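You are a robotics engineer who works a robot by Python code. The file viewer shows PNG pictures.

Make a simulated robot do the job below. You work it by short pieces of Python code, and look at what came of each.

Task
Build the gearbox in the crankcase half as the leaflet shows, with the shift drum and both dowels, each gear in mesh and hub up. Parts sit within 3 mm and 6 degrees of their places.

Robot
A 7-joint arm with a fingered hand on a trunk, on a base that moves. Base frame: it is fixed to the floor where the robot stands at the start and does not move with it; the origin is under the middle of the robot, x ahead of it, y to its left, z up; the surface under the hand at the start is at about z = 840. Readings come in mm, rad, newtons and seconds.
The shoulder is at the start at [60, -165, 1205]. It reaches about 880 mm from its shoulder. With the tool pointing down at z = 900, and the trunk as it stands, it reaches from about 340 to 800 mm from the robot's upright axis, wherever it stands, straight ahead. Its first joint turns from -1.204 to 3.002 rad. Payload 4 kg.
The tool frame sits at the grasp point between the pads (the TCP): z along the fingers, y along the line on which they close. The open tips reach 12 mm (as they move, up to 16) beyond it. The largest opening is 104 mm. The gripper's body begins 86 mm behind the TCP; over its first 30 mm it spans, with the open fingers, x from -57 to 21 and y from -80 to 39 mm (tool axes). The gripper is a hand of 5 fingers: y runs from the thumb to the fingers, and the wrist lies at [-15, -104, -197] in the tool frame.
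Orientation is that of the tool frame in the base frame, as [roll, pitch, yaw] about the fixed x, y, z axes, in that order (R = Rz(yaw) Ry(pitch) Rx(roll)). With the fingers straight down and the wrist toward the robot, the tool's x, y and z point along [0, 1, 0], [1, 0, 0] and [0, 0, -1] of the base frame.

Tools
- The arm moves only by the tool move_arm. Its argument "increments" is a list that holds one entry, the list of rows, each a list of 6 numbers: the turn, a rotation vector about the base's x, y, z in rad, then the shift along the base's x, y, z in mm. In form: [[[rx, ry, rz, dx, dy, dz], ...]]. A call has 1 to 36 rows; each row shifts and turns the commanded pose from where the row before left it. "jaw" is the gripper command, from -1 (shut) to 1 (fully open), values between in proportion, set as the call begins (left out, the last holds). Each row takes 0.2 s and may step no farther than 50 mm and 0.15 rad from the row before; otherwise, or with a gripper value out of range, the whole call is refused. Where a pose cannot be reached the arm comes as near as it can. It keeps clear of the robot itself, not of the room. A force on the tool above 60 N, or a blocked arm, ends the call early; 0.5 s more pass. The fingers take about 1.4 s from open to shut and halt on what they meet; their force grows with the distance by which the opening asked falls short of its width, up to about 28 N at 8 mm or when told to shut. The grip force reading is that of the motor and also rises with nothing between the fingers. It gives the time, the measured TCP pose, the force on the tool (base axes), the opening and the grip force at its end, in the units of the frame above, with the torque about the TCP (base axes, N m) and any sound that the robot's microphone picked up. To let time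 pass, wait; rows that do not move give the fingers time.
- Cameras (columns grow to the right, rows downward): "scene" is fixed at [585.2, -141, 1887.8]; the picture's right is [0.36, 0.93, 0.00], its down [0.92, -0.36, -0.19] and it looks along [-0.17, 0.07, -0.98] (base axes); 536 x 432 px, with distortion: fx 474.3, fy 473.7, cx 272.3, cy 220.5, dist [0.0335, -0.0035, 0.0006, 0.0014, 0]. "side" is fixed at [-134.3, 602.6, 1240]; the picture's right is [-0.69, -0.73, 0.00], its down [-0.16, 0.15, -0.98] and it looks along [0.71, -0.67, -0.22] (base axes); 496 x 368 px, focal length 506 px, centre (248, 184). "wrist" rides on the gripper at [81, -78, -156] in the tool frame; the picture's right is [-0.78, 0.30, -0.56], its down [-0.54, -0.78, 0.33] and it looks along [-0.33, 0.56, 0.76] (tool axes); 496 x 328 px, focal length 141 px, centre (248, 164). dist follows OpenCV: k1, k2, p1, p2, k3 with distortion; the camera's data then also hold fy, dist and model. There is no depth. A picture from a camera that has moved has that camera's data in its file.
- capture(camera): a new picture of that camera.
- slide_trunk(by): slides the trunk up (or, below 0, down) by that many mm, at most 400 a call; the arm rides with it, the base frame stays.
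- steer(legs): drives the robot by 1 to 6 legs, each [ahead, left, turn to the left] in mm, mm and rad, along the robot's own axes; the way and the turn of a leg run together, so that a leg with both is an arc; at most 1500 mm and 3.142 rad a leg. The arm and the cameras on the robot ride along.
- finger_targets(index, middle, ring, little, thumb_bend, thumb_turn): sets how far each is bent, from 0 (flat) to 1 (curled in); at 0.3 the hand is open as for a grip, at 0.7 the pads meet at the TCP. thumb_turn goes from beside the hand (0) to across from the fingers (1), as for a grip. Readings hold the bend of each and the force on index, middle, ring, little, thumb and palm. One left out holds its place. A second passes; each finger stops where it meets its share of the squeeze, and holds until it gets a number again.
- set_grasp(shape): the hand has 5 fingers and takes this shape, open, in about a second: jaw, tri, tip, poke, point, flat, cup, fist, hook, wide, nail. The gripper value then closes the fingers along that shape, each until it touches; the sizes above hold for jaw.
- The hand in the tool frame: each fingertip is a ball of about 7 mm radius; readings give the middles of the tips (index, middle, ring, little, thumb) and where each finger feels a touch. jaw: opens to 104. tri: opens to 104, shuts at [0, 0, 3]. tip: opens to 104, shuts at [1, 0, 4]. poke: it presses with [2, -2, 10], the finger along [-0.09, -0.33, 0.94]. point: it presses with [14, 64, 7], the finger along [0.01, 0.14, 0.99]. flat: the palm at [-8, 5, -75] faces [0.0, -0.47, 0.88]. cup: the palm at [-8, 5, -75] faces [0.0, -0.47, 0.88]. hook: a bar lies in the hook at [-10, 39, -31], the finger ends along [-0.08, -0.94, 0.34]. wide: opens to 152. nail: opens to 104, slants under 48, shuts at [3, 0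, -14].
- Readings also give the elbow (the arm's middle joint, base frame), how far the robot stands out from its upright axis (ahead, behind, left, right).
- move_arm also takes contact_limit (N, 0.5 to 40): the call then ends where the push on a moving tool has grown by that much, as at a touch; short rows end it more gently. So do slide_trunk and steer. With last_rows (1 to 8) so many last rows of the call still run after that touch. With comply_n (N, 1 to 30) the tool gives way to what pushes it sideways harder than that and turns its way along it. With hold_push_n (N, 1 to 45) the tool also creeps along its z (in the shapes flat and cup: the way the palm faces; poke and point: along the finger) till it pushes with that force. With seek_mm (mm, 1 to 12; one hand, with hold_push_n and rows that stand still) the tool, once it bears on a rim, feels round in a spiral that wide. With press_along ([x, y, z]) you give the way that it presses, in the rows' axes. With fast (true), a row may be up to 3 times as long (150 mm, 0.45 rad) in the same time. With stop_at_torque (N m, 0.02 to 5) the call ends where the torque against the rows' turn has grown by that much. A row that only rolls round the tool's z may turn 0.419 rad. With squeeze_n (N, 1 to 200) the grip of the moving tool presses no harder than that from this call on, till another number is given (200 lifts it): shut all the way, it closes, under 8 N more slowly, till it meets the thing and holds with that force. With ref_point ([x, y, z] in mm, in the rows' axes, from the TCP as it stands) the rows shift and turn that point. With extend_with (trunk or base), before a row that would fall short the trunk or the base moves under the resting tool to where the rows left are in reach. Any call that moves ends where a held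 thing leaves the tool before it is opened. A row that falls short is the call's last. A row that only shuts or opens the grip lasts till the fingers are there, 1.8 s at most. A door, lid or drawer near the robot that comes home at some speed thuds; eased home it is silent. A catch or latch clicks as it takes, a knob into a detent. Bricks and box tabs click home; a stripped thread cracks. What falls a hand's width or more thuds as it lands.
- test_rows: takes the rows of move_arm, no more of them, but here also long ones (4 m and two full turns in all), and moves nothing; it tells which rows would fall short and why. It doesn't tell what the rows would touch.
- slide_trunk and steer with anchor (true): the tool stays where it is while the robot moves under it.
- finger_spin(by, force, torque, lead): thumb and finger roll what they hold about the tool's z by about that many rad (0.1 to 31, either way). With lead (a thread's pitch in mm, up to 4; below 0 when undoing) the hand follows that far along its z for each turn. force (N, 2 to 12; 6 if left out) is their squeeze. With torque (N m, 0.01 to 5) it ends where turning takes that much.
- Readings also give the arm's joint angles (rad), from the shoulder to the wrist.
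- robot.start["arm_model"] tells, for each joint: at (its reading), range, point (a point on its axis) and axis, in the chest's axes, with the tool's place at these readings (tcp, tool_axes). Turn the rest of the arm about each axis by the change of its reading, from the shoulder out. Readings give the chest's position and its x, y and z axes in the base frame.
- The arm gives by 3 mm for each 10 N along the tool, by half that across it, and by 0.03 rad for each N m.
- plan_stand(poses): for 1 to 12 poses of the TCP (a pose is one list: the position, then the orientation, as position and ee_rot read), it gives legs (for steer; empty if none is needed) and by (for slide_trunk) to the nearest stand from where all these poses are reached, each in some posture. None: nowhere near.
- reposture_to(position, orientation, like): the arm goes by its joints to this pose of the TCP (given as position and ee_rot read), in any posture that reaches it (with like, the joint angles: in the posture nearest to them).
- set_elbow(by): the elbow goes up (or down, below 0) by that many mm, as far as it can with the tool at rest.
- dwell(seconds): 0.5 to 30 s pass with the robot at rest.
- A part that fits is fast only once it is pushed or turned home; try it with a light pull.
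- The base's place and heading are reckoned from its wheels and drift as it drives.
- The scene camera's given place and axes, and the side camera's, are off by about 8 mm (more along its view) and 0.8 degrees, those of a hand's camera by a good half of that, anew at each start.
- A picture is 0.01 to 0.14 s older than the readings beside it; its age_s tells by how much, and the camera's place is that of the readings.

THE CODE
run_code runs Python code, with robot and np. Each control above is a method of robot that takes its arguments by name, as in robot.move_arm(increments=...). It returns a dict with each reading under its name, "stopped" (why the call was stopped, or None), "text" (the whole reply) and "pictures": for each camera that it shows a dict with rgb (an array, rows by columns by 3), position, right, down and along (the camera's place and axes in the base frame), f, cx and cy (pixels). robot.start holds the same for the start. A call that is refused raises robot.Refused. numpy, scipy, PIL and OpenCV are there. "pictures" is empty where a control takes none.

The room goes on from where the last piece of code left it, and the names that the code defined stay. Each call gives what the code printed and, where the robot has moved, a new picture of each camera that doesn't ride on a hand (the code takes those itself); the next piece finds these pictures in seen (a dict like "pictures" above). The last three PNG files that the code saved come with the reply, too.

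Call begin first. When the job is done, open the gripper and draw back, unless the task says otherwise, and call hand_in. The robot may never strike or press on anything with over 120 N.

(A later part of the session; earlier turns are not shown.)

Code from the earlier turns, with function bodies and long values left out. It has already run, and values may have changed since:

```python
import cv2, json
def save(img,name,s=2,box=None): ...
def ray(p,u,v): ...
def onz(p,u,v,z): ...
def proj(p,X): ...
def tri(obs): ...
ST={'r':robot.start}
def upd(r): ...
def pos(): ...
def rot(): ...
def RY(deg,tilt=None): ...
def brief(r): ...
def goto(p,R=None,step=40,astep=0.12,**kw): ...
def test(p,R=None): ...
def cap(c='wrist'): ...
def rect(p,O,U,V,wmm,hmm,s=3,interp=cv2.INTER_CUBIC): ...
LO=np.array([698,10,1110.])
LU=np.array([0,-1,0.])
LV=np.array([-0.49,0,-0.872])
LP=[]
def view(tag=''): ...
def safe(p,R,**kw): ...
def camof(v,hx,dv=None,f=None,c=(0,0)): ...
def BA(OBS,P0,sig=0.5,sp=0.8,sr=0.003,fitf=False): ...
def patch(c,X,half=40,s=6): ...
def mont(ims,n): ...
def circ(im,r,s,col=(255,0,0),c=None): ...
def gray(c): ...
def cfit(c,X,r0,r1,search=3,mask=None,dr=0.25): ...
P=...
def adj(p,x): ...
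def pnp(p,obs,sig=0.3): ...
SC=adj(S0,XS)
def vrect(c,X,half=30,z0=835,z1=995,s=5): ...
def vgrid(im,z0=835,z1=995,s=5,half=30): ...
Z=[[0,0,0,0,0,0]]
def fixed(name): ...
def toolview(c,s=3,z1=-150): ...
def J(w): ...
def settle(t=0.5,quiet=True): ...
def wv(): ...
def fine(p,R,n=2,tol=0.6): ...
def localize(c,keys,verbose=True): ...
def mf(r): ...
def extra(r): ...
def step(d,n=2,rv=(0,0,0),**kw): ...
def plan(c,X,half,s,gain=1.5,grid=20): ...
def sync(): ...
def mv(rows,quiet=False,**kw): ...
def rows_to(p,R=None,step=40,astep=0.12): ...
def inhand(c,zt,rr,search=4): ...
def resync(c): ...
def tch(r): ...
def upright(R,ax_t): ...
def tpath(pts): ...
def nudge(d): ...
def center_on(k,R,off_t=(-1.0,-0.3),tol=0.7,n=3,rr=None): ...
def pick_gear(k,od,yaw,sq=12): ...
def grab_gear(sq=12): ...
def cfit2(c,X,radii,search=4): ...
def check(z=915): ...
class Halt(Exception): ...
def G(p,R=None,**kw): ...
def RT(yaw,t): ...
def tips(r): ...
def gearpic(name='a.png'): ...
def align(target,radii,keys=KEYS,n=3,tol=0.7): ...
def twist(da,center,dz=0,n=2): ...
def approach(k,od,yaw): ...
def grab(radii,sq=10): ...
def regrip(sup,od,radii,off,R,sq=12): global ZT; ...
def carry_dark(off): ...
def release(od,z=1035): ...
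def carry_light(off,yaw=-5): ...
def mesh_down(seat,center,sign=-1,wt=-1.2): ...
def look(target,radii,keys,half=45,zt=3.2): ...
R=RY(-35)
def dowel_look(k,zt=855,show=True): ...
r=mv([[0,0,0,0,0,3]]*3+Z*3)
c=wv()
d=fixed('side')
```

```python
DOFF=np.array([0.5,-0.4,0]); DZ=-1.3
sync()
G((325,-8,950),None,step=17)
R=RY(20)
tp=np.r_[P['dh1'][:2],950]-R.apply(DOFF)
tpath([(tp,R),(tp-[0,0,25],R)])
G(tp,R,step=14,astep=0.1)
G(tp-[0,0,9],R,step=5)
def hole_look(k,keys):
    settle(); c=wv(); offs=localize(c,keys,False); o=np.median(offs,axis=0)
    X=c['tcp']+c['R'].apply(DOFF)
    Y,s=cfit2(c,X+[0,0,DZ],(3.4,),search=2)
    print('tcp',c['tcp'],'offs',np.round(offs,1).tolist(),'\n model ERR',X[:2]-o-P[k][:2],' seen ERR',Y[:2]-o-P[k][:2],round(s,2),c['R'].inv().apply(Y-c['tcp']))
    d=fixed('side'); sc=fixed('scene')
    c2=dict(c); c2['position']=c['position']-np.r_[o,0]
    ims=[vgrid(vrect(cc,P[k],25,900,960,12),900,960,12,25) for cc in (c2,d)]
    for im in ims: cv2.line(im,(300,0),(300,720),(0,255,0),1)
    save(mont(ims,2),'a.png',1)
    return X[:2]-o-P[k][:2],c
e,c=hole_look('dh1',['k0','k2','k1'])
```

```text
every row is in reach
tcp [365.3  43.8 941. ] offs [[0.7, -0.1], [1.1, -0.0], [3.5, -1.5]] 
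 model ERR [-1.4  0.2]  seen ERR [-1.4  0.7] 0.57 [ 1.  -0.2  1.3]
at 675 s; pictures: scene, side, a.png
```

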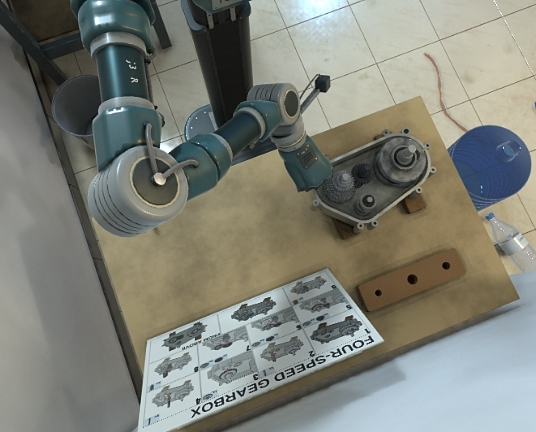

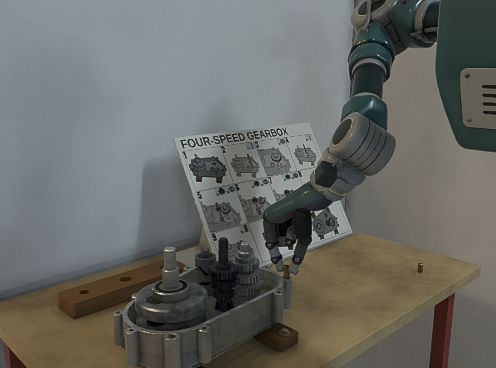

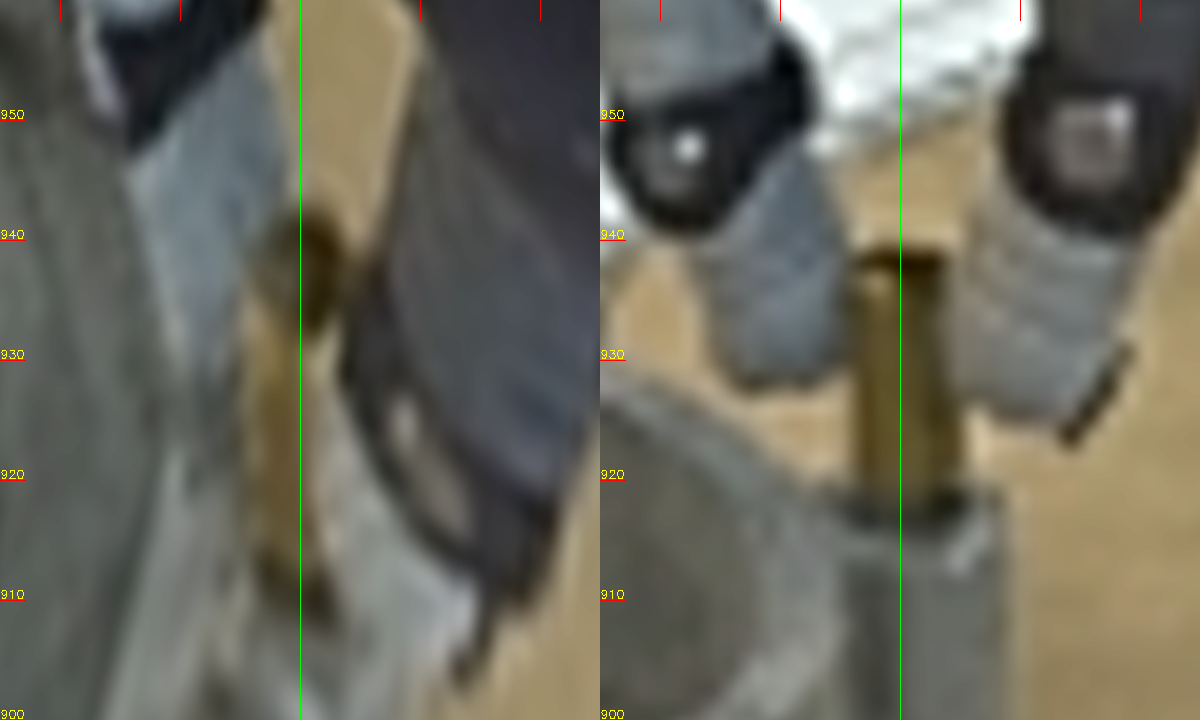

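```python
nudge([1.1,-0.4])
e,c=hole_look('dh1',['k0','k2'])
r=mv([[0,0,0,0,0,-1]]*5+Z,contact_limit=2.0); print(tch(r))
e,c=hole_look('dh1',['k0','k2'])
```

```text
tcp [365.8  44.4 940.3] offs [[-0.6, 0.5], [-0.2, 0.6]] 
 model ERR [0.6 0.1]  seen ERR [0.7 0.7] 0.58 [ 1.  -0.1  1.3]
[366.4, 45.0, 934.9] [3.14, -0.001, 1.917] F [-0.1  1.   1.4] T [0.06, 0.0, 0.03] w 0.8 ff [4.4, 0.0, 0.0, 0.1, 4.9, 0.0] []
['touch: [[1.2, 4.9, 5.5], -, -, -, [1.1, -5.7, 4.4]]']
tcp [367.   44.3 935.1] offs [[0.3, 0.6], [-0.2, 0.5]] 
 model ERR [1.4 0. ]  seen ERR [1.7 0.8] 0.51 [1.1 0.1 1.3]
at 678 s; pictures: scene, side, a.png
```

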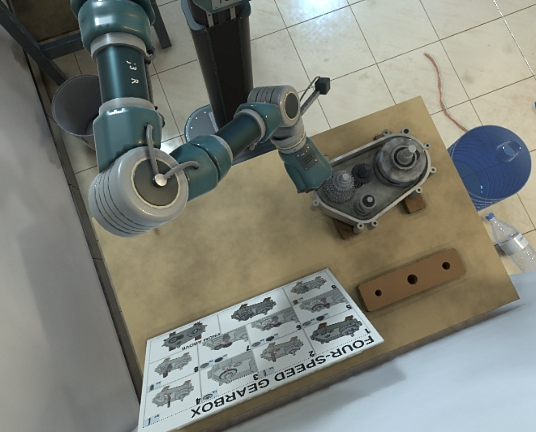

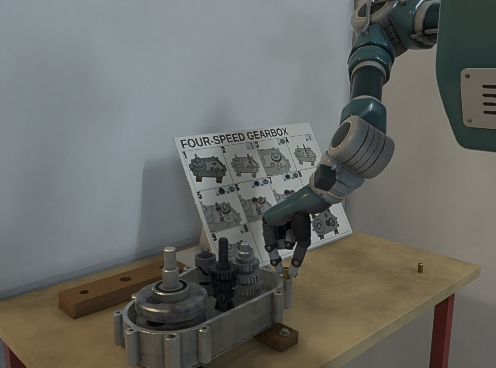

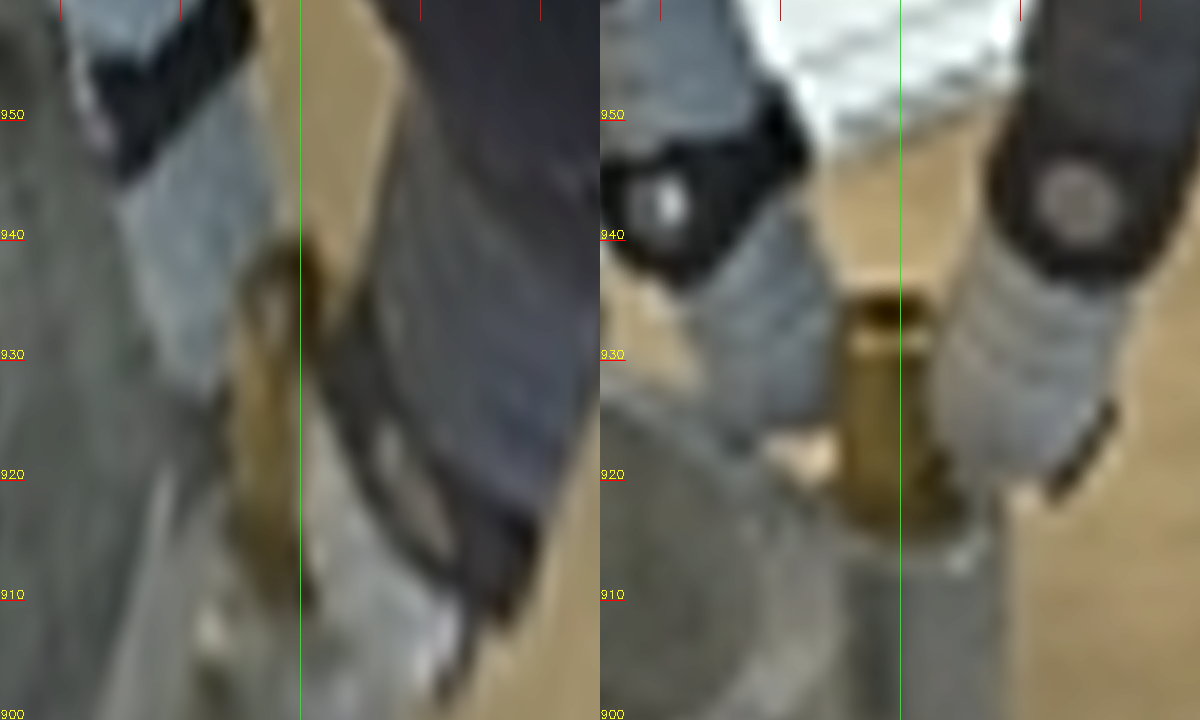

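```python
r=step([-1.2,-0.7,0]); print(tch(r))
e,c=hole_look('dh1',['k0','k2'])
```

```text
[365.6, 41.6, 935.8] [0.4 0.1 0.2] 0.9 []
['touch: [[0.8, 5.0, 4.8], -, -, -, [1.0, -5.6, 4.6]]']
tcp [365.3  42.2 935.4] offs [[0.6, -0.8], [0.4, -0.7]] 
 model ERR [-0.7 -0.8]  seen ERR [-0.5 -0. ] 0.51 [1.1 0.1 1.3]
at 680 s; pictures: scene, side, a.png
```

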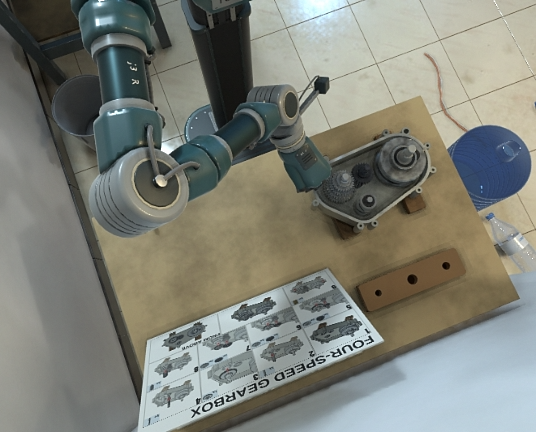

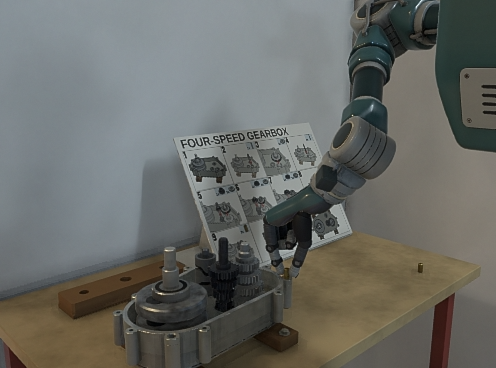

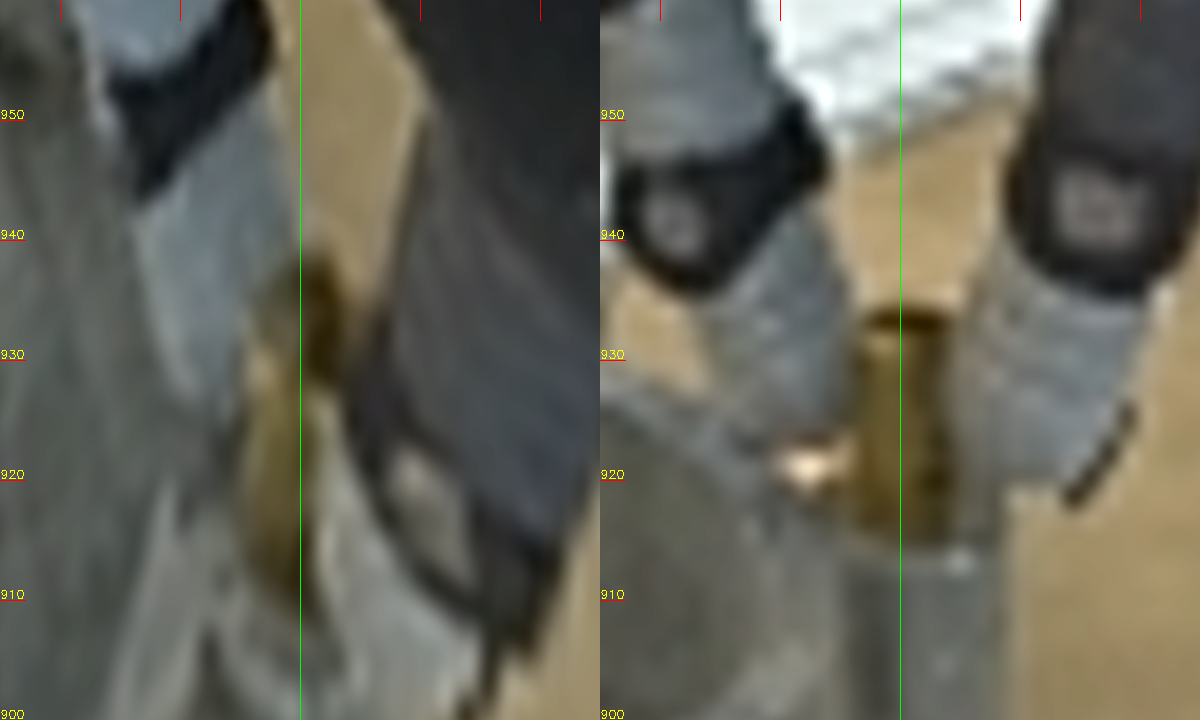

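```python
r=mv([[0,0,0,0,0,-1]]*6+Z,contact_limit=3.0); print(tch(r))
e,c=hole_look('dh1',['k0','k2'])
```

```text
[365.4, 44.0, 932.3] [3.14, -0.001, 1.917] F [ 1.  -0.3  1.6] T [0.01, 0.0, 0.04] w 1.0 ff [6.5, 0.0, 0.1, 0.0, 4.6, 0.0] ['stopped in row 7: the force on the tool changed by as much as was asked; the commanded pose now lies on the ro']
['touch: [[1.3, 7.0, 7.2], -, -, -, [1.7, -4.2, 4.3]]']
tcp [364.9  43.8 932.4] offs [[0.1, 0.4], [0.3, 0.7]] 
 model ERR [-0.9 -0.4]  seen ERR [-0.4  0.4] 0.43 [1.1 0.3 1.3]
at 682 s; pictures: scene, side, a.png
```

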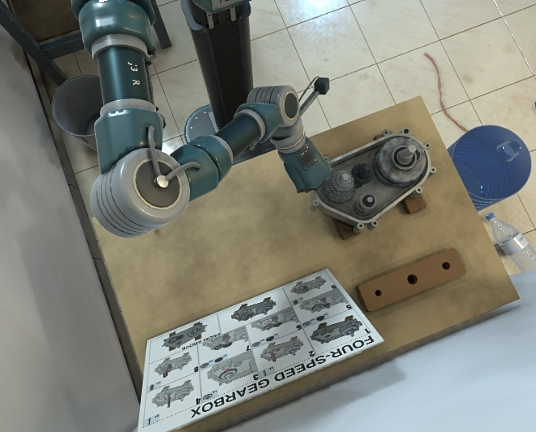

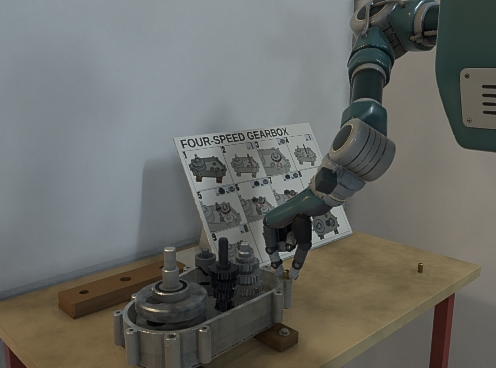

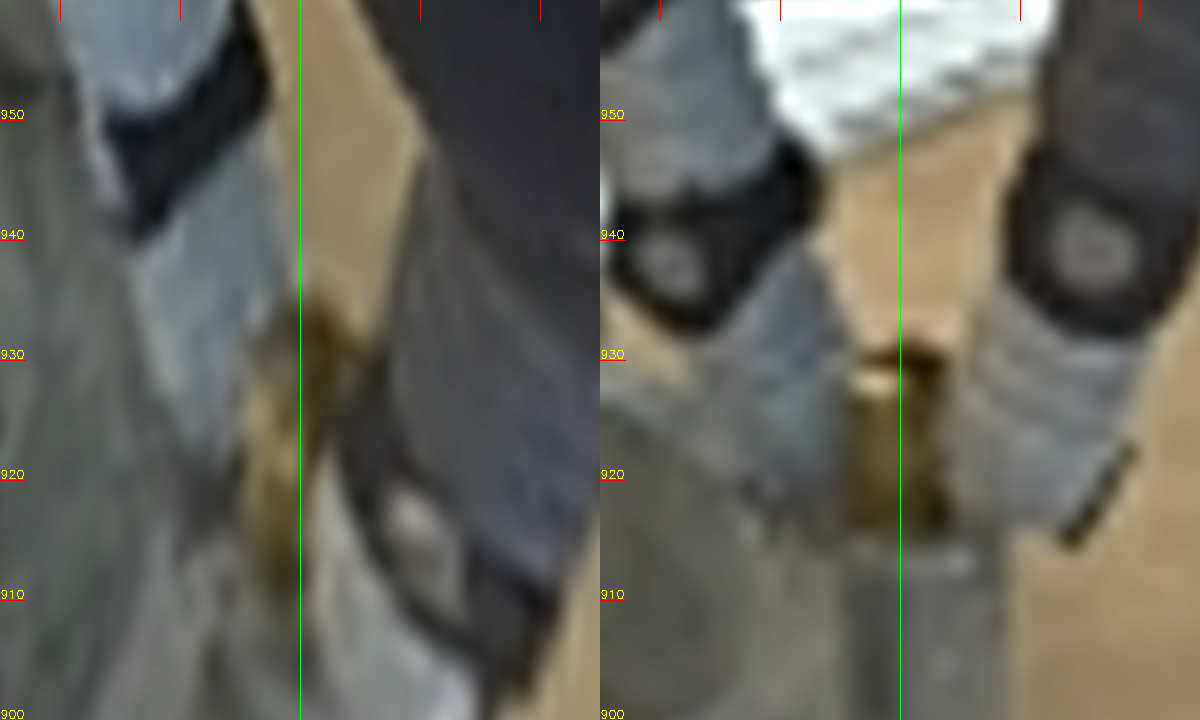

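```python
step([0,0,0.6])
r=mv(Z*3,jaw=J(20))
r=mv([[0,0,0,0,0,5]]*5+Z)
def hole_pic(k):
    settle(); c=wv(); d=fixed('side')
    ims=[vgrid(vrect(cc,P[k],25,900,960,12),900,960,12,25) for cc in (c,d)]
    for im in ims: cv2.line(im,(300,0),(300,720),(0,255,0),1)
    save(mont(ims,2),'a.png',1)
hole_pic('dh1')
save(rect(LP[4],LO+LU*150+LV*215,LU,LV,70,70,14),'b.png',1)
```

```text
[365.3, 44.1, 932.3] [ 0.8 -0.   0.6] 1.0 []
[365.4, 44.2, 932.1] [3.14, -0.001, 1.917] F [-0.   0.   0.5] T [0.0, 0.03, -0.01] w 21.8 ff [0.1, 0.1, 0.0, 0.0, 0.0, 0.1] []
[365.3, 43.1, 959.0] [3.14, 0.001, 1.917] F [ 0.2 -0.6  0. ] T [-0.01, 0.01, 0.01] w 21.8 ff [0.0, 0.0, 0.0, 0.0, 0.0, 0.0] []
at 687 s; pictures: scene, side, a.png, b.png
```

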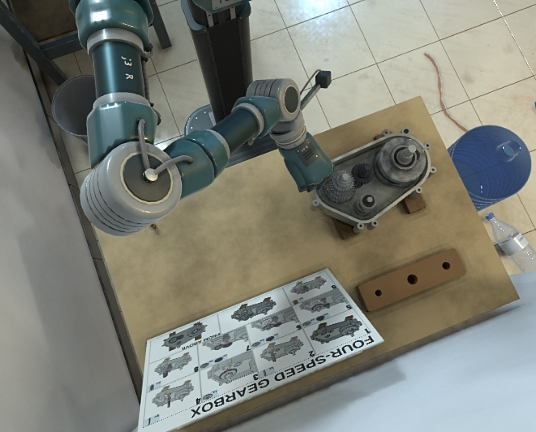

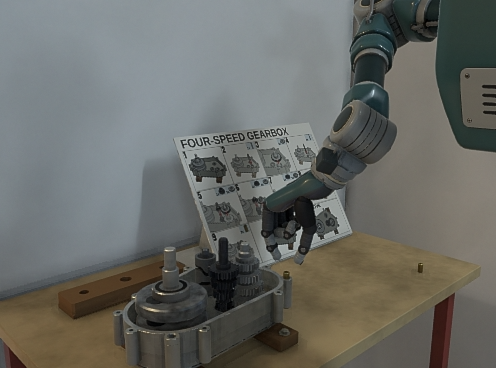

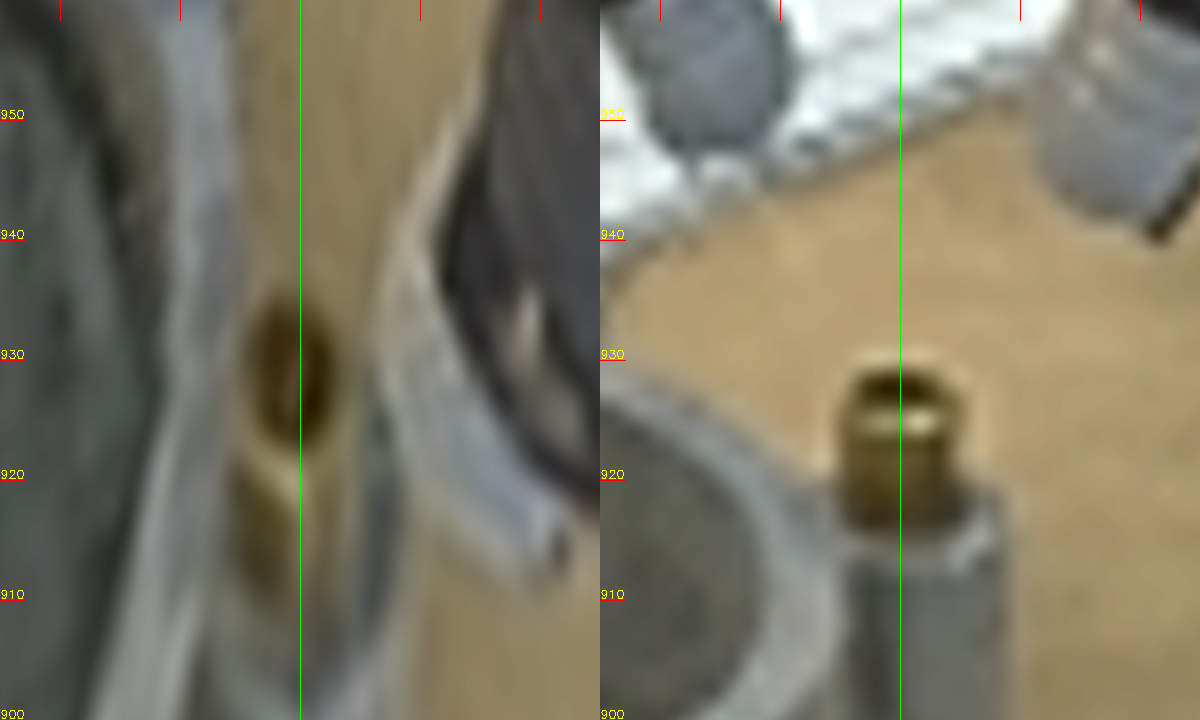

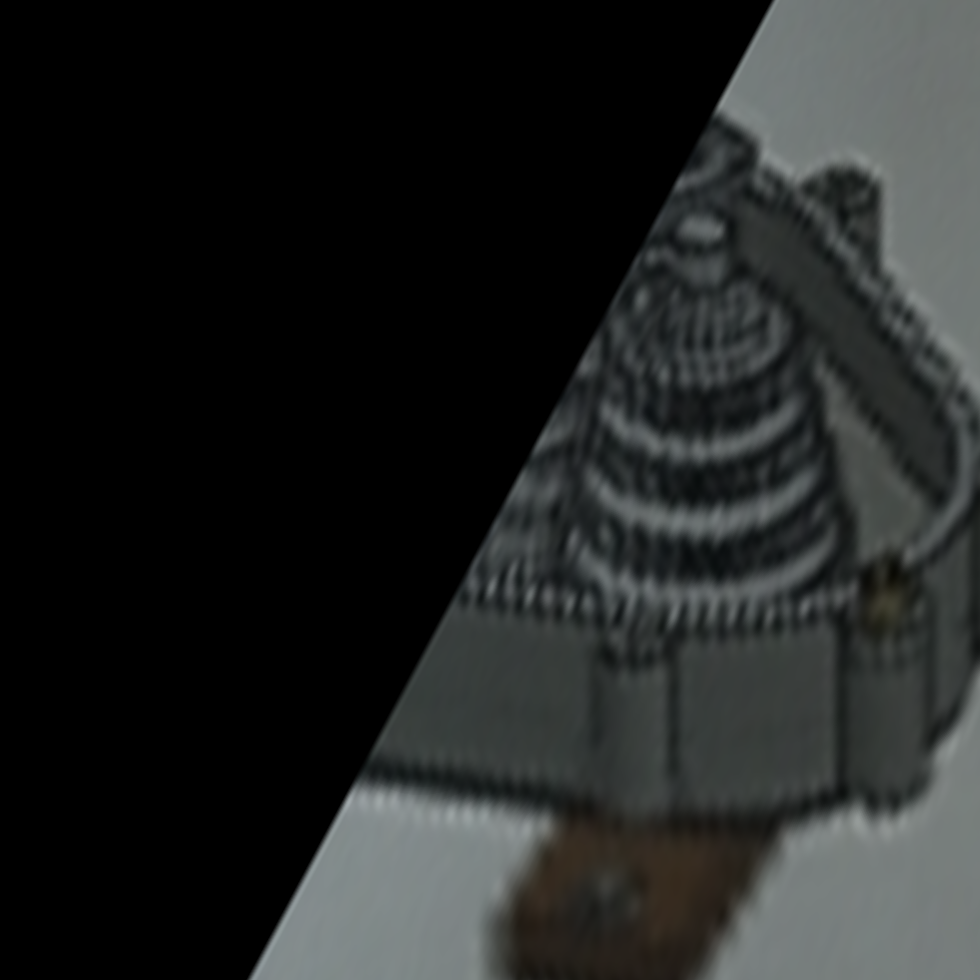

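```python
def press_dowel(k,R):
    ft=np.array(ST['r']['fingertips'][0]); print(ft)
    tp=np.r_[P[k][:2],952]-R.apply([ft[0]-0.5,ft[1]+0.5,0])
    G(tp,R,step=8)
    settle(); print(pos(),tp)
    r=mv([[0,0,0,0,0,-1.5]]*10,contact_limit=3); print(tch(r))
    for i in range(5):
        r=step([0,0,-1]); print(tch(r))
        if mf(r)[2]>8: break
    d=fixed('side'); save(vgrid(vrect(d,P[k],25,900,960,12),900,960,12,25),'b.png',1)
    r=mv([[0,0,0,0,0,5]]*5+Z)
    hole_pic(k)
sync()
press_dowel('dh1',RY(20))
```

```text
[ 0.  16.8  3.6]
[348.6  39.2 950.9] [348.6  38.6 952. ]
[348.5, 40.4, 943.0] [3.14, -0.001, 1.917] F [-0.1  0.1  1.2] T [-0.01, -0.02, -0.01] w 21.5 ff [0.9, 0.1, 0.0, 0.0, 0.1, 0.1] ['stopped in row 8: the force on the tool changed by as much as was asked; the commanded pose now lies on the ro']
['touch: [[2.3, 19.2, 12.0], -, -, -, -]']
[348.3, 40.3, 943.5] [0.3 0.5 3.8] 18.1 []
['touch: [[3.1, 19.7, 13.7], -, -, -, -]']
[348.5, 40.3, 942.6] [0.2 1.1 3.4] 21.8 []
['touch: [[2.2, 18.7, 12.1], -, -, -, -]']
[348.7, 40.3, 942.9] [0.1 0.6 6.7] 19.3 []
['touch: [[3.1, 17.7, 12.3], -, -, -, -]']
[349.2, 39.2, 940.9] [-0.2  0.9  8.7] 20.7 []
['touch: [[3.1, 17.8, 11.5], -, -, -, -]']
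[348.7, 38.8, 963.8] [3.14, -0.002, 1.916] F [ 0.   0.1 -0.4] T [0.02, -0.01, 0.01] w 20.7 ff [0.1, 0.1, 0.0, 0.1, 0.1, 0.0] []
at 696 s; pictures: scene, side, b.png, a.png
```

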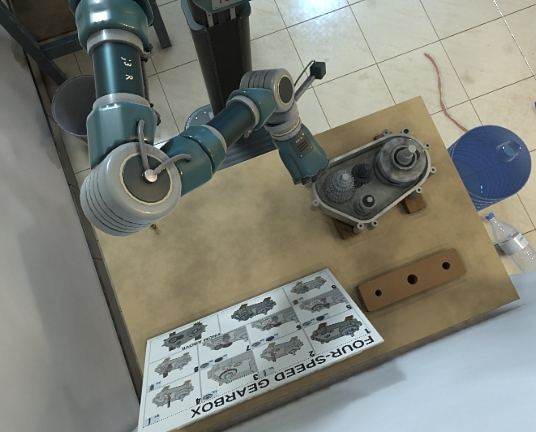

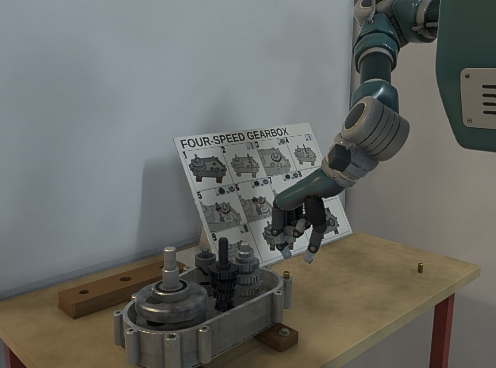

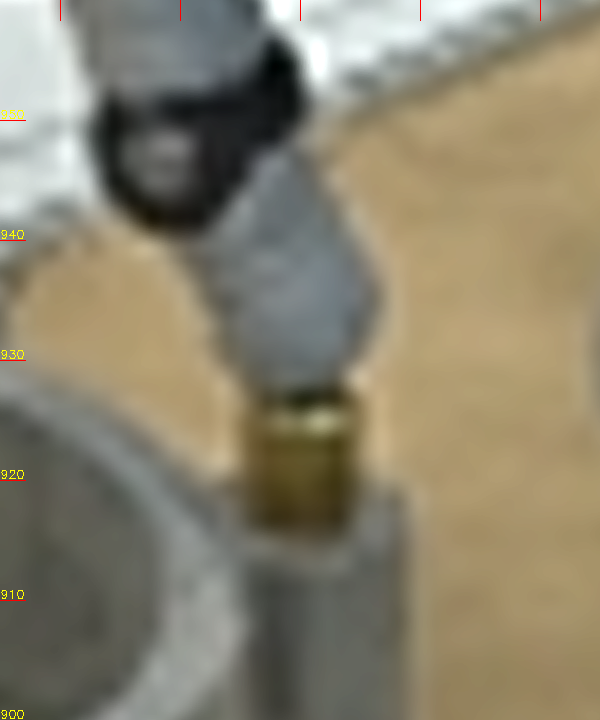

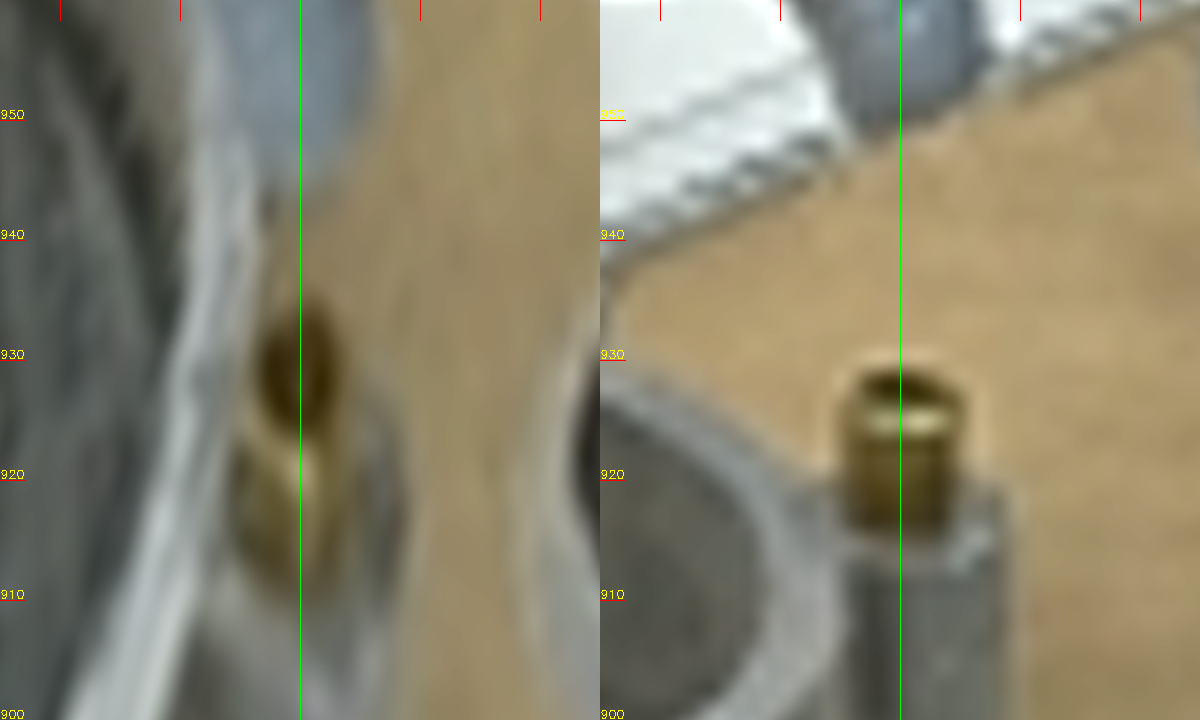

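```python
sync()
for y in (-105,-120):
    tpath([((330,100,1040),RY(-60)),((342,277,1040),RY(y)),((342,277,930),RY(y))])
c=wv()
G((350,-20,985),RY(0),step=20)
R=RY(-35)
tpath([((340,-280,940),R),((323,-312,856),R)])
G((340,-280,940),R,step=35)
mv(Z,jaw=J(24),quiet=True)
G((322.5,-311.8,910),R,step=20); G((322.5,-311.8,878),R,step=12)
c,Y,o=dowel_look('dB')
```

```text
would fall short: row 2, 3 (row 2: joint 2, 6 at its end (1 is at the shoulder); short by 80.0 mm and 0.349 rad; no clear posture reaches the last pose from here; it does with the base 0.0 mm ahead and 100.0 to the left; it does with the tool turned by [0.506, -0.14, 0.0] rad about the base axes; with extend_with the robot looks for a place from which the rows are in reach)
would fall short: row 2, 3 (row 2: joint 2, 6 at its end (1 is at the shoulder); short by 80.0 mm and 0.471 rad; no clear posture reaches the last pose from here; it does with the base 71.0 mm ahead and 71.0 to the left; it does with the tool turned by [0.454, -0.262, 0.0] rad about the base axes; with extend_with the robot looks for a place from which the rows are in reach)
would fall short: row 1, 2 (row 1: joint 4 at its end (1 is at the shoulder); short by 188.0 mm and 0.419 rad; another posture of the arm reaches the last pose; with extend_with the robot looks for a place from which the rows are in reach)
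[347.0, -95.1, 968.9] [3.139, 0.001, 1.393] F [-0.8 -0.1  0.2] T [0.04, -0.03, 0.02] w 20.7 ff [0.0, 0.1, 0.0, 0.1, 0.1, 0.0] ['out of reach, approached as far as the arm can: row 3 (row 3: joint 4 at its end (1 is at the shoulder); short']
Traceback (most recent call last):
  File "code85", line 9, in <module>
    G((340,-280,940),R,step=35)
    ~^^^^^^^^^^^^^^^^^^^^^^^^^^
  File "code45", line 6, in G
    if r.get('stopped') or 'out of reach' in r['text']: raise Halt(r.get('stopped') or 'reach')
                                                        ^^^^^^^^^^^^^^^^^^^^^^^^^^^^^^^^^^^^^^^
Halt: reach
at 699 s; pictures: scene, side
```

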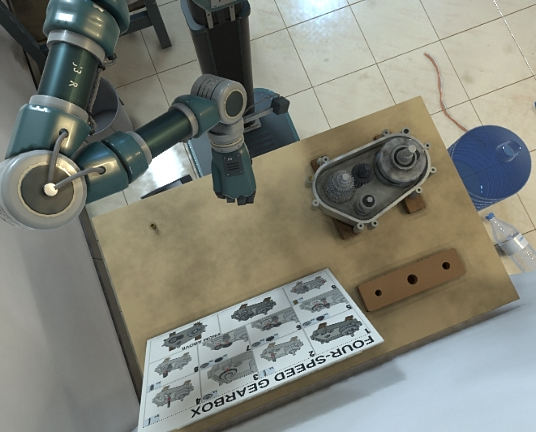

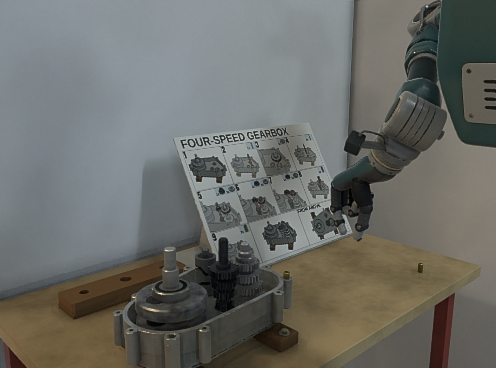

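```python
sync()
def pose(p,R): return list(map(float,np.r_[p,R.as_euler('xyz')]))
print(robot.plan_stand(poses=[pose((342,277,z),RY(y)) for z in (930,1030) for y in(-100,-125)])['text'])
for a in [(425,55),(440,100),(465,130),(450,150),(500,128)]: print(a,onz(SC,*a,0))
G((410,-140,945),RY(-35),step=25)
R=RY(-45)
G((400,-290,915),R,step=30)
mv(Z,jaw=J(24),quiet=True)
tpath([((322.5,-311.8,895),R),((323,-312,856),R)])
G((322.5,-311.8,895),R,step=20); G((322.5,-311.8,878),R,step=9)
c,Y,o=dowel_look('dB')
```

```text
legs: [[75.0, 150.0, 0.0]]
by: 0.0
(425, 55) [-162.2  890.2    0. ]
(440, 100) [ 49.2 863.4   0. ]
(465, 130) [209.4 903.9   0. ]
(450, 150) [265.9 808.2   0. ]
(500, 128) [ 255.2 1043.3    0. ]
would fall short: row 1, 2 (row 1: joint 3, 5 at its end (1 is at the shoulder); short by 16.0 mm and 0.0 rad; another posture of the arm reaches the last pose; with extend_with the robot looks for a place from which the rows are in reach)
[336.2, -306.9, 902.4] [-3.137, 0.009, 0.782] F [-1.1  0.3 -0.3] T [0.0, -0.01, 0.03] w 25.0 ff [0.0, 0.1, 0.0, 0.0, 0.0, 0.1] ['out of reach, approached as far as the arm can: row 5 (row 5: joint 3, 5 at its end (1 is at the shoulder); sh']
Traceback (most recent call last):
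  File "code86", line 11, in <module>
    G((322.5,-311.8,895),R,step=20); G((322.5,-311.8,878),R,step=9)
    ~^^^^^^^^^^^^^^^^^^^^^^^^^^^^^^
  File "code45", line 6, in G
    if r.get('stopped') or 'out of reach' in r['text']: raise Halt(r.get('stopped') or 'reach')
                                                        ^^^^^^^^^^^^^^^^^^^^^^^^^^^^^^^^^^^^^^^
Halt: reach
at 705 s; pictures: scene, side
```

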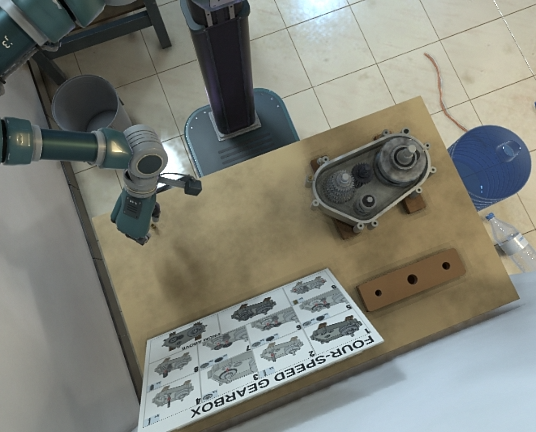

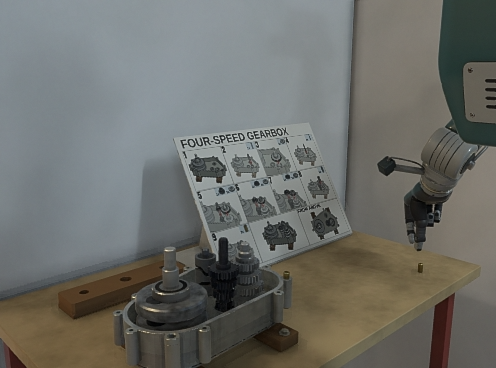

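```python
sync()
G((390,-310,950),RY(-45),step=20)
print(ST['r']['stands out'],ST['r']['joint angles'])
r=upd(robot.steer(legs=[[0,150,0]])); print(r['text'])
sync()
R=RY(-45)
tpath([((360,-311.8,920),R),((322.5,-311.8,895),R),((323,-312,856),R)])
for y in (-105,-120):
    tpath([((400,100,1040),RY(-60)),((342,277,1040),RY(y)),((342,277,930),RY(y))])
c=wv(); print(localize(c,['k0','k1','k2','dB']))
```

```text
[434.0, 240.0, 240.0, 567.0] [1.696, 1.3, -2.323, 2.323, -2.628, 1.379, -1.033]
time: 709.2
position: [390.8, -158.1, 950.5]
ee_rot: [-3.139, -0.003, 0.786]
ft_force: [-0.5, -0.6, -0.6]
ft_torque: [0.02, -0.01, -0.01]
grip_width: 25.0
gripper_force: 0.1
shape: tip
bend: [0.61, 0.93, 0.95, 0.96, 0.61, 1.0]
finger forces: [0.1, 0.0, 0.0, 0.1, 0.0, 0.0]
fingertips: [[-0.5, 18.7, 3.6], [-8.6, -3.8, -46.4], [-23.7, -7.1, -55.8], [-37.1, -6.5, -61.8], [0.4, -19.8, 2.4]]
joint angles: [1.695, 1.3, -2.323, 2.323, -2.63, 1.379, -1.033]
elbow: [167.0, -335.4, 1301.6]
trunk travel left (down, up): [-797.0, 113.0]
robot x, y, heading: [1.1, 152.5, -0.004]
stands out: [434.0, 240.0, 240.0, 566.0]
chest position: [1.9, 150.7, 1303.2]
chest axes: [[1.0, -0.0027, -0.0015], [0.0027, 1.0, 0.003], [0.0015, -0.003, 1.0]]
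every row is in reach
every row is in reach
every row is in reach
   dB [3.7 2.7] 0.001
[[3.7 2.7]]
at 710 s; pictures: scene, side
```

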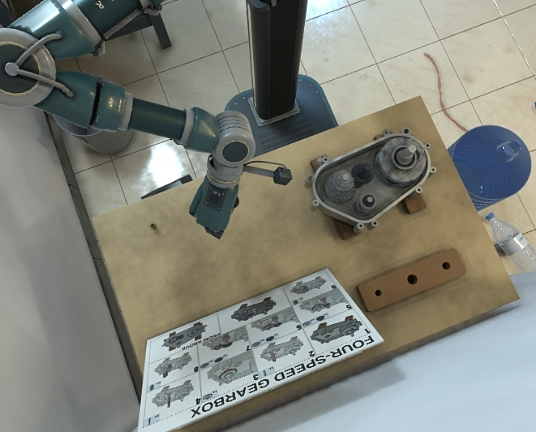

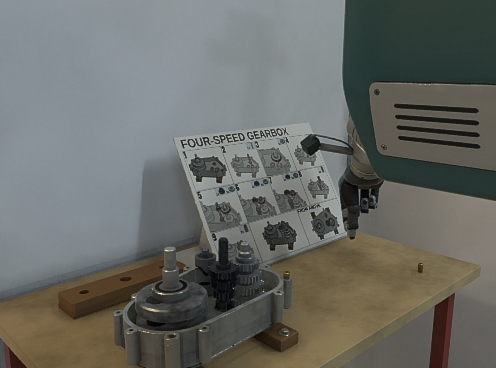

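```python
R=RY(-45)
G((360,-311.8,920),R,step=30); G((322.5,-311.8,895),R,step=15); G((322.5,-311.8,880),R,step=8)
settle(); c=wv()
Y,s=cfit2(c,[P['dB'][0],P['dB'][1],855],(3.4,5),search=9); print(Y,s,c['tcp'],c['R'].inv().apply(Y-c['tcp']))
im=plan(c,Y,30,12,1.7); circ(im,5,12); save(im,'w.png',1)
d=fixed('side'); save(vgrid(vrect(d,P['dB'],40,830,900,10),830,900,10,40),'a.png',1)
```

```text
[ 322.4 -312.1  855. ] 0.6181471348894885 [ 322.6 -311.3  882.1] [-0.7  0.8 27.1]
at 714 s; pictures: scene, side, w.png, a.png
```

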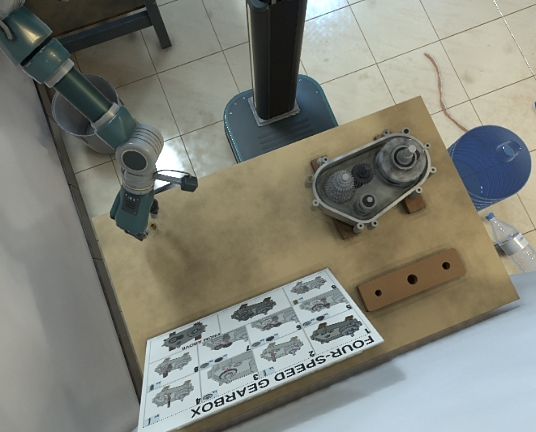

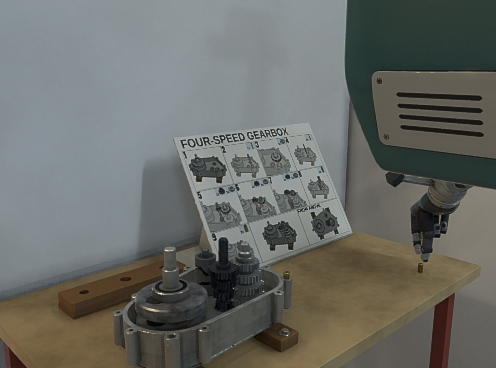

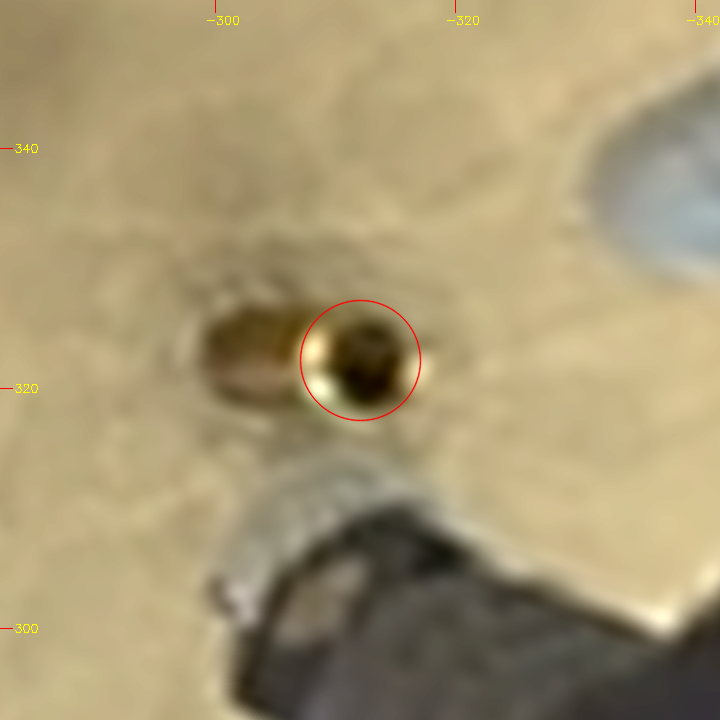

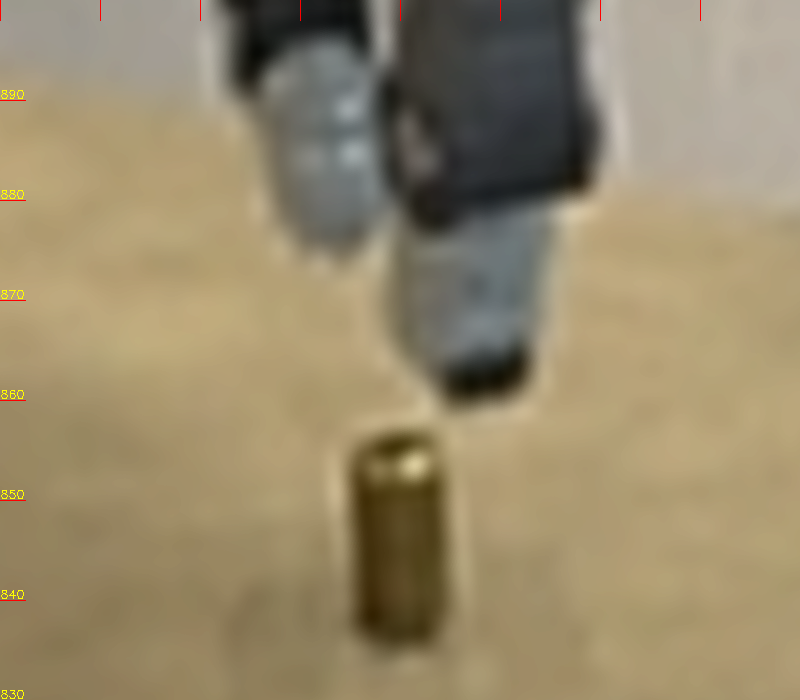

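```python
r=mv([[0,0,0,0.1,-0.8,-5]]*2+[[0,0,0,0,0,-5]]*3+Z,contact_limit=2.5)
c,Y,o=dowel_look('dB')
for i in range(2):
    d=R.apply([o[0]-0.6,o[1]+0.7,0]); d[2]=856.6-c['tcp'][2]
    if np.abs(d).max()<0.9 or np.abs(d).max()>4: break
    nudge(d*0.7); c,Y,o=dowel_look('dB')
```

```text
[322.5, -310.5, 882.5] [-3.127, 0.0, 0.787] F [ 0.9  1.1 -0.2] T [0.01, -0.01, 0.0] w 25.0 ff [0.1, 0.0, 0.1, 0.1, 0.0, 0.0] ['out of reach, approached as far as the arm can: row 1 (row 1: joint 3, 5 at its end (1 is at the shoulder); sh']
dowel [ 322.4 -312.   855. ] 0.62 tcp [ 322.6 -311.3  882.1] tool [-0.7  0.8 27.1] [-0.5, 18.7, 3.6] [0.4, -19.8, 2.4]
at 715 s; pictures: scene, side, w.png, a.png
```

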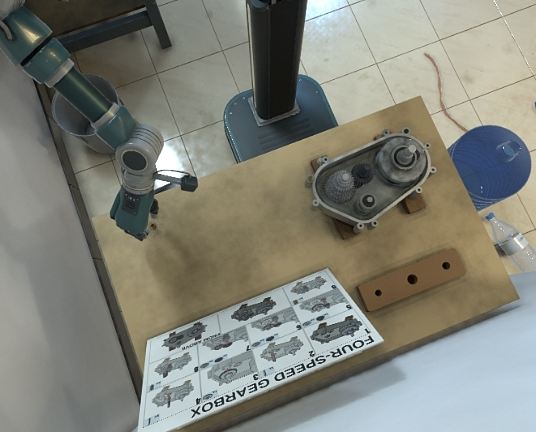

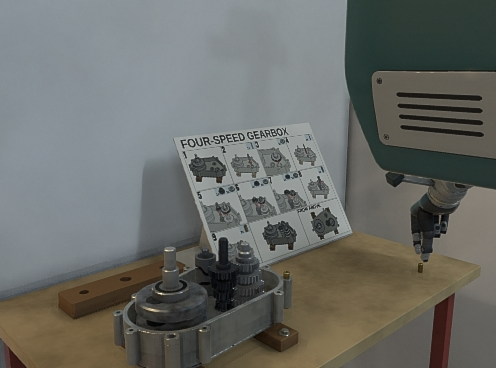

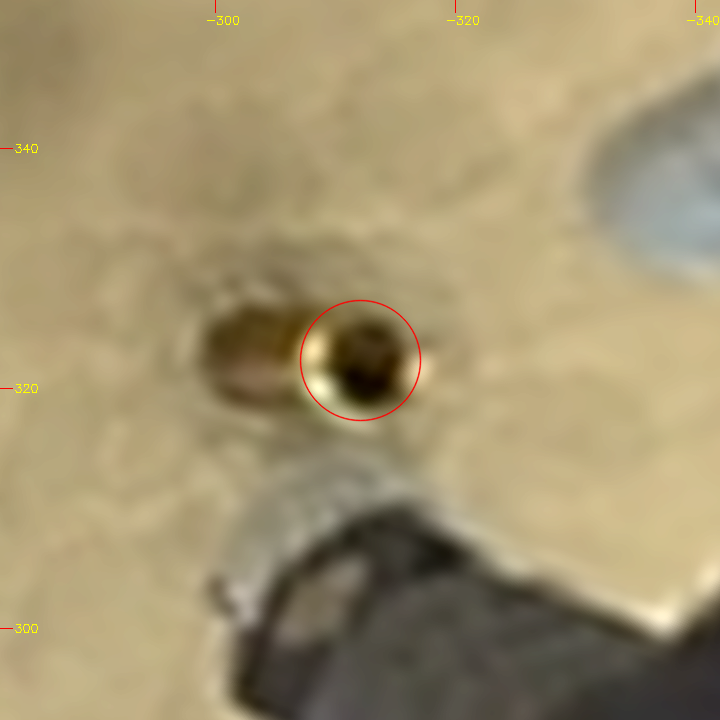

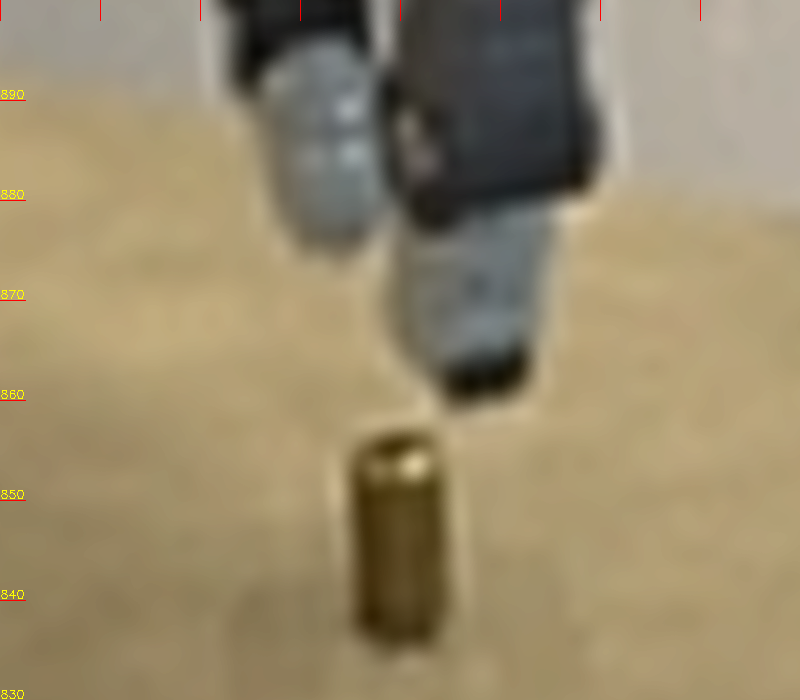

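```python
print(ST['r']['joint angles'],ST['r']['elbow'])
sync()
r=goto((335,-308,910),RY(-45),step=10); print(r['joint angles'],r['elbow'])
r=upd(robot.set_elbow(by=-110)); print(r['text'])
sync()
tpath([((322.5,-312.8,895),R),((323,-313,854),R)])
```

```text
[1.763, 1.754, -2.545, 2.066, -2.862, 0.897, -1.349] [12.4, -347.7, 1284.2]
[334.9, -308.8, 909.6] [3.139, 0.001, 0.785] F [-0.6  0.4 -0.5] T [-0.02, -0.01, -0.01] w 25.0 ff [0.0, 0.0, 0.0, 0.0, 0.1, 0.0] []
[1.733, 1.763, -2.442, 2.105, -2.808, 0.951, -1.405] [11.3, -347.7, 1287.2]
time: 717.7
position: [335.1, -308.6, 910.0]
ee_rot: [3.138, -0.001, 0.785]
ft_force: [-0.8, 0.0, 0.4]
ft_torque: [-0.04, 0.0, -0.02]
grip_width: 25.0
gripper_force: 0.0
shape: tip
bend: [0.61, 0.93, 0.95, 0.96, 0.61, 1.0]
finger forces: [0.1, 0.0, 0.0, 0.0, 0.0, 0.0]
fingertips: [[-0.5, 18.7, 3.6], [-8.6, -3.8, -46.4], [-23.7, -7.1, -55.8], [-37.1, -6.5, -61.8], [0.4, -19.8, 2.4]]
joint angles: [1.796, 1.796, -2.464, 2.119, -2.786, 0.969, -1.463]
elbow: [-1.1, -342.6, 1279.7]
out of reach, approached as far as the arm can: row 1
trunk travel left (down, up): [-805.0, 105.0]
robot x, y, heading: [1.1, 152.8, -0.004]
stands out: [380.0, 240.0, 240.0, 575.0]
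chest position: [0.7, 148.1, 1307.3]
chest axes: [[1.0, -0.0028, -0.0004], [0.0028, 1.0, 0.0041], [0.0004, -0.0041, 1.0]]
would fall short: row 2 (row 2: joint 3, 5 at its end (1 is at the shoulder); short by 28.0 mm and 0.0 rad; another posture of the arm reaches the last pose; with extend_with the robot looks for a place from which the rows are in reach)
at 718 s; pictures: scene, side
```

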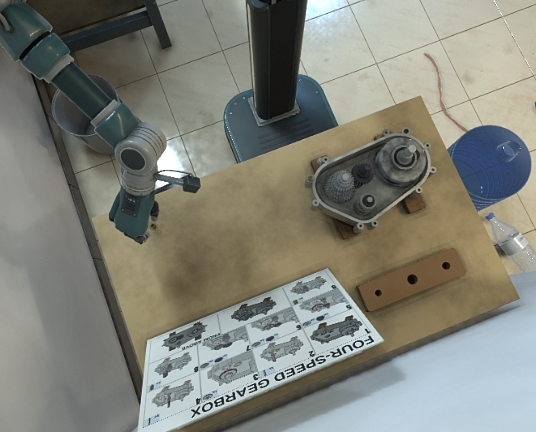

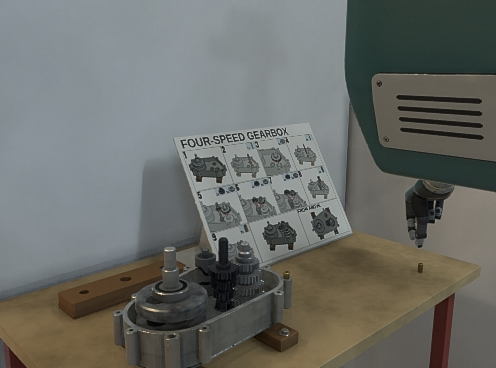

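```python
G((345,-308,925),RY(-45),step=10)
r=upd(robot.slide_trunk(by=-85,anchor=True)); print(r['position'],r['joint angles'],r['elbow'],extra(r))
sync()
for y in (-45,-25):
    tpath([((322.5,-312.8,895),RY(y)),((323,-313,852),RY(y)),((318,-316,852),RY(y))])
```

```text
[347.6, -308.5, 926.6] [1.772, 1.908, -2.101, 2.241, -2.487, 1.155, -1.77] [-36.9, -338.7, 1202.2] []
every row is in reach
every row is in reach
at 721 s; pictures: scene, side
```

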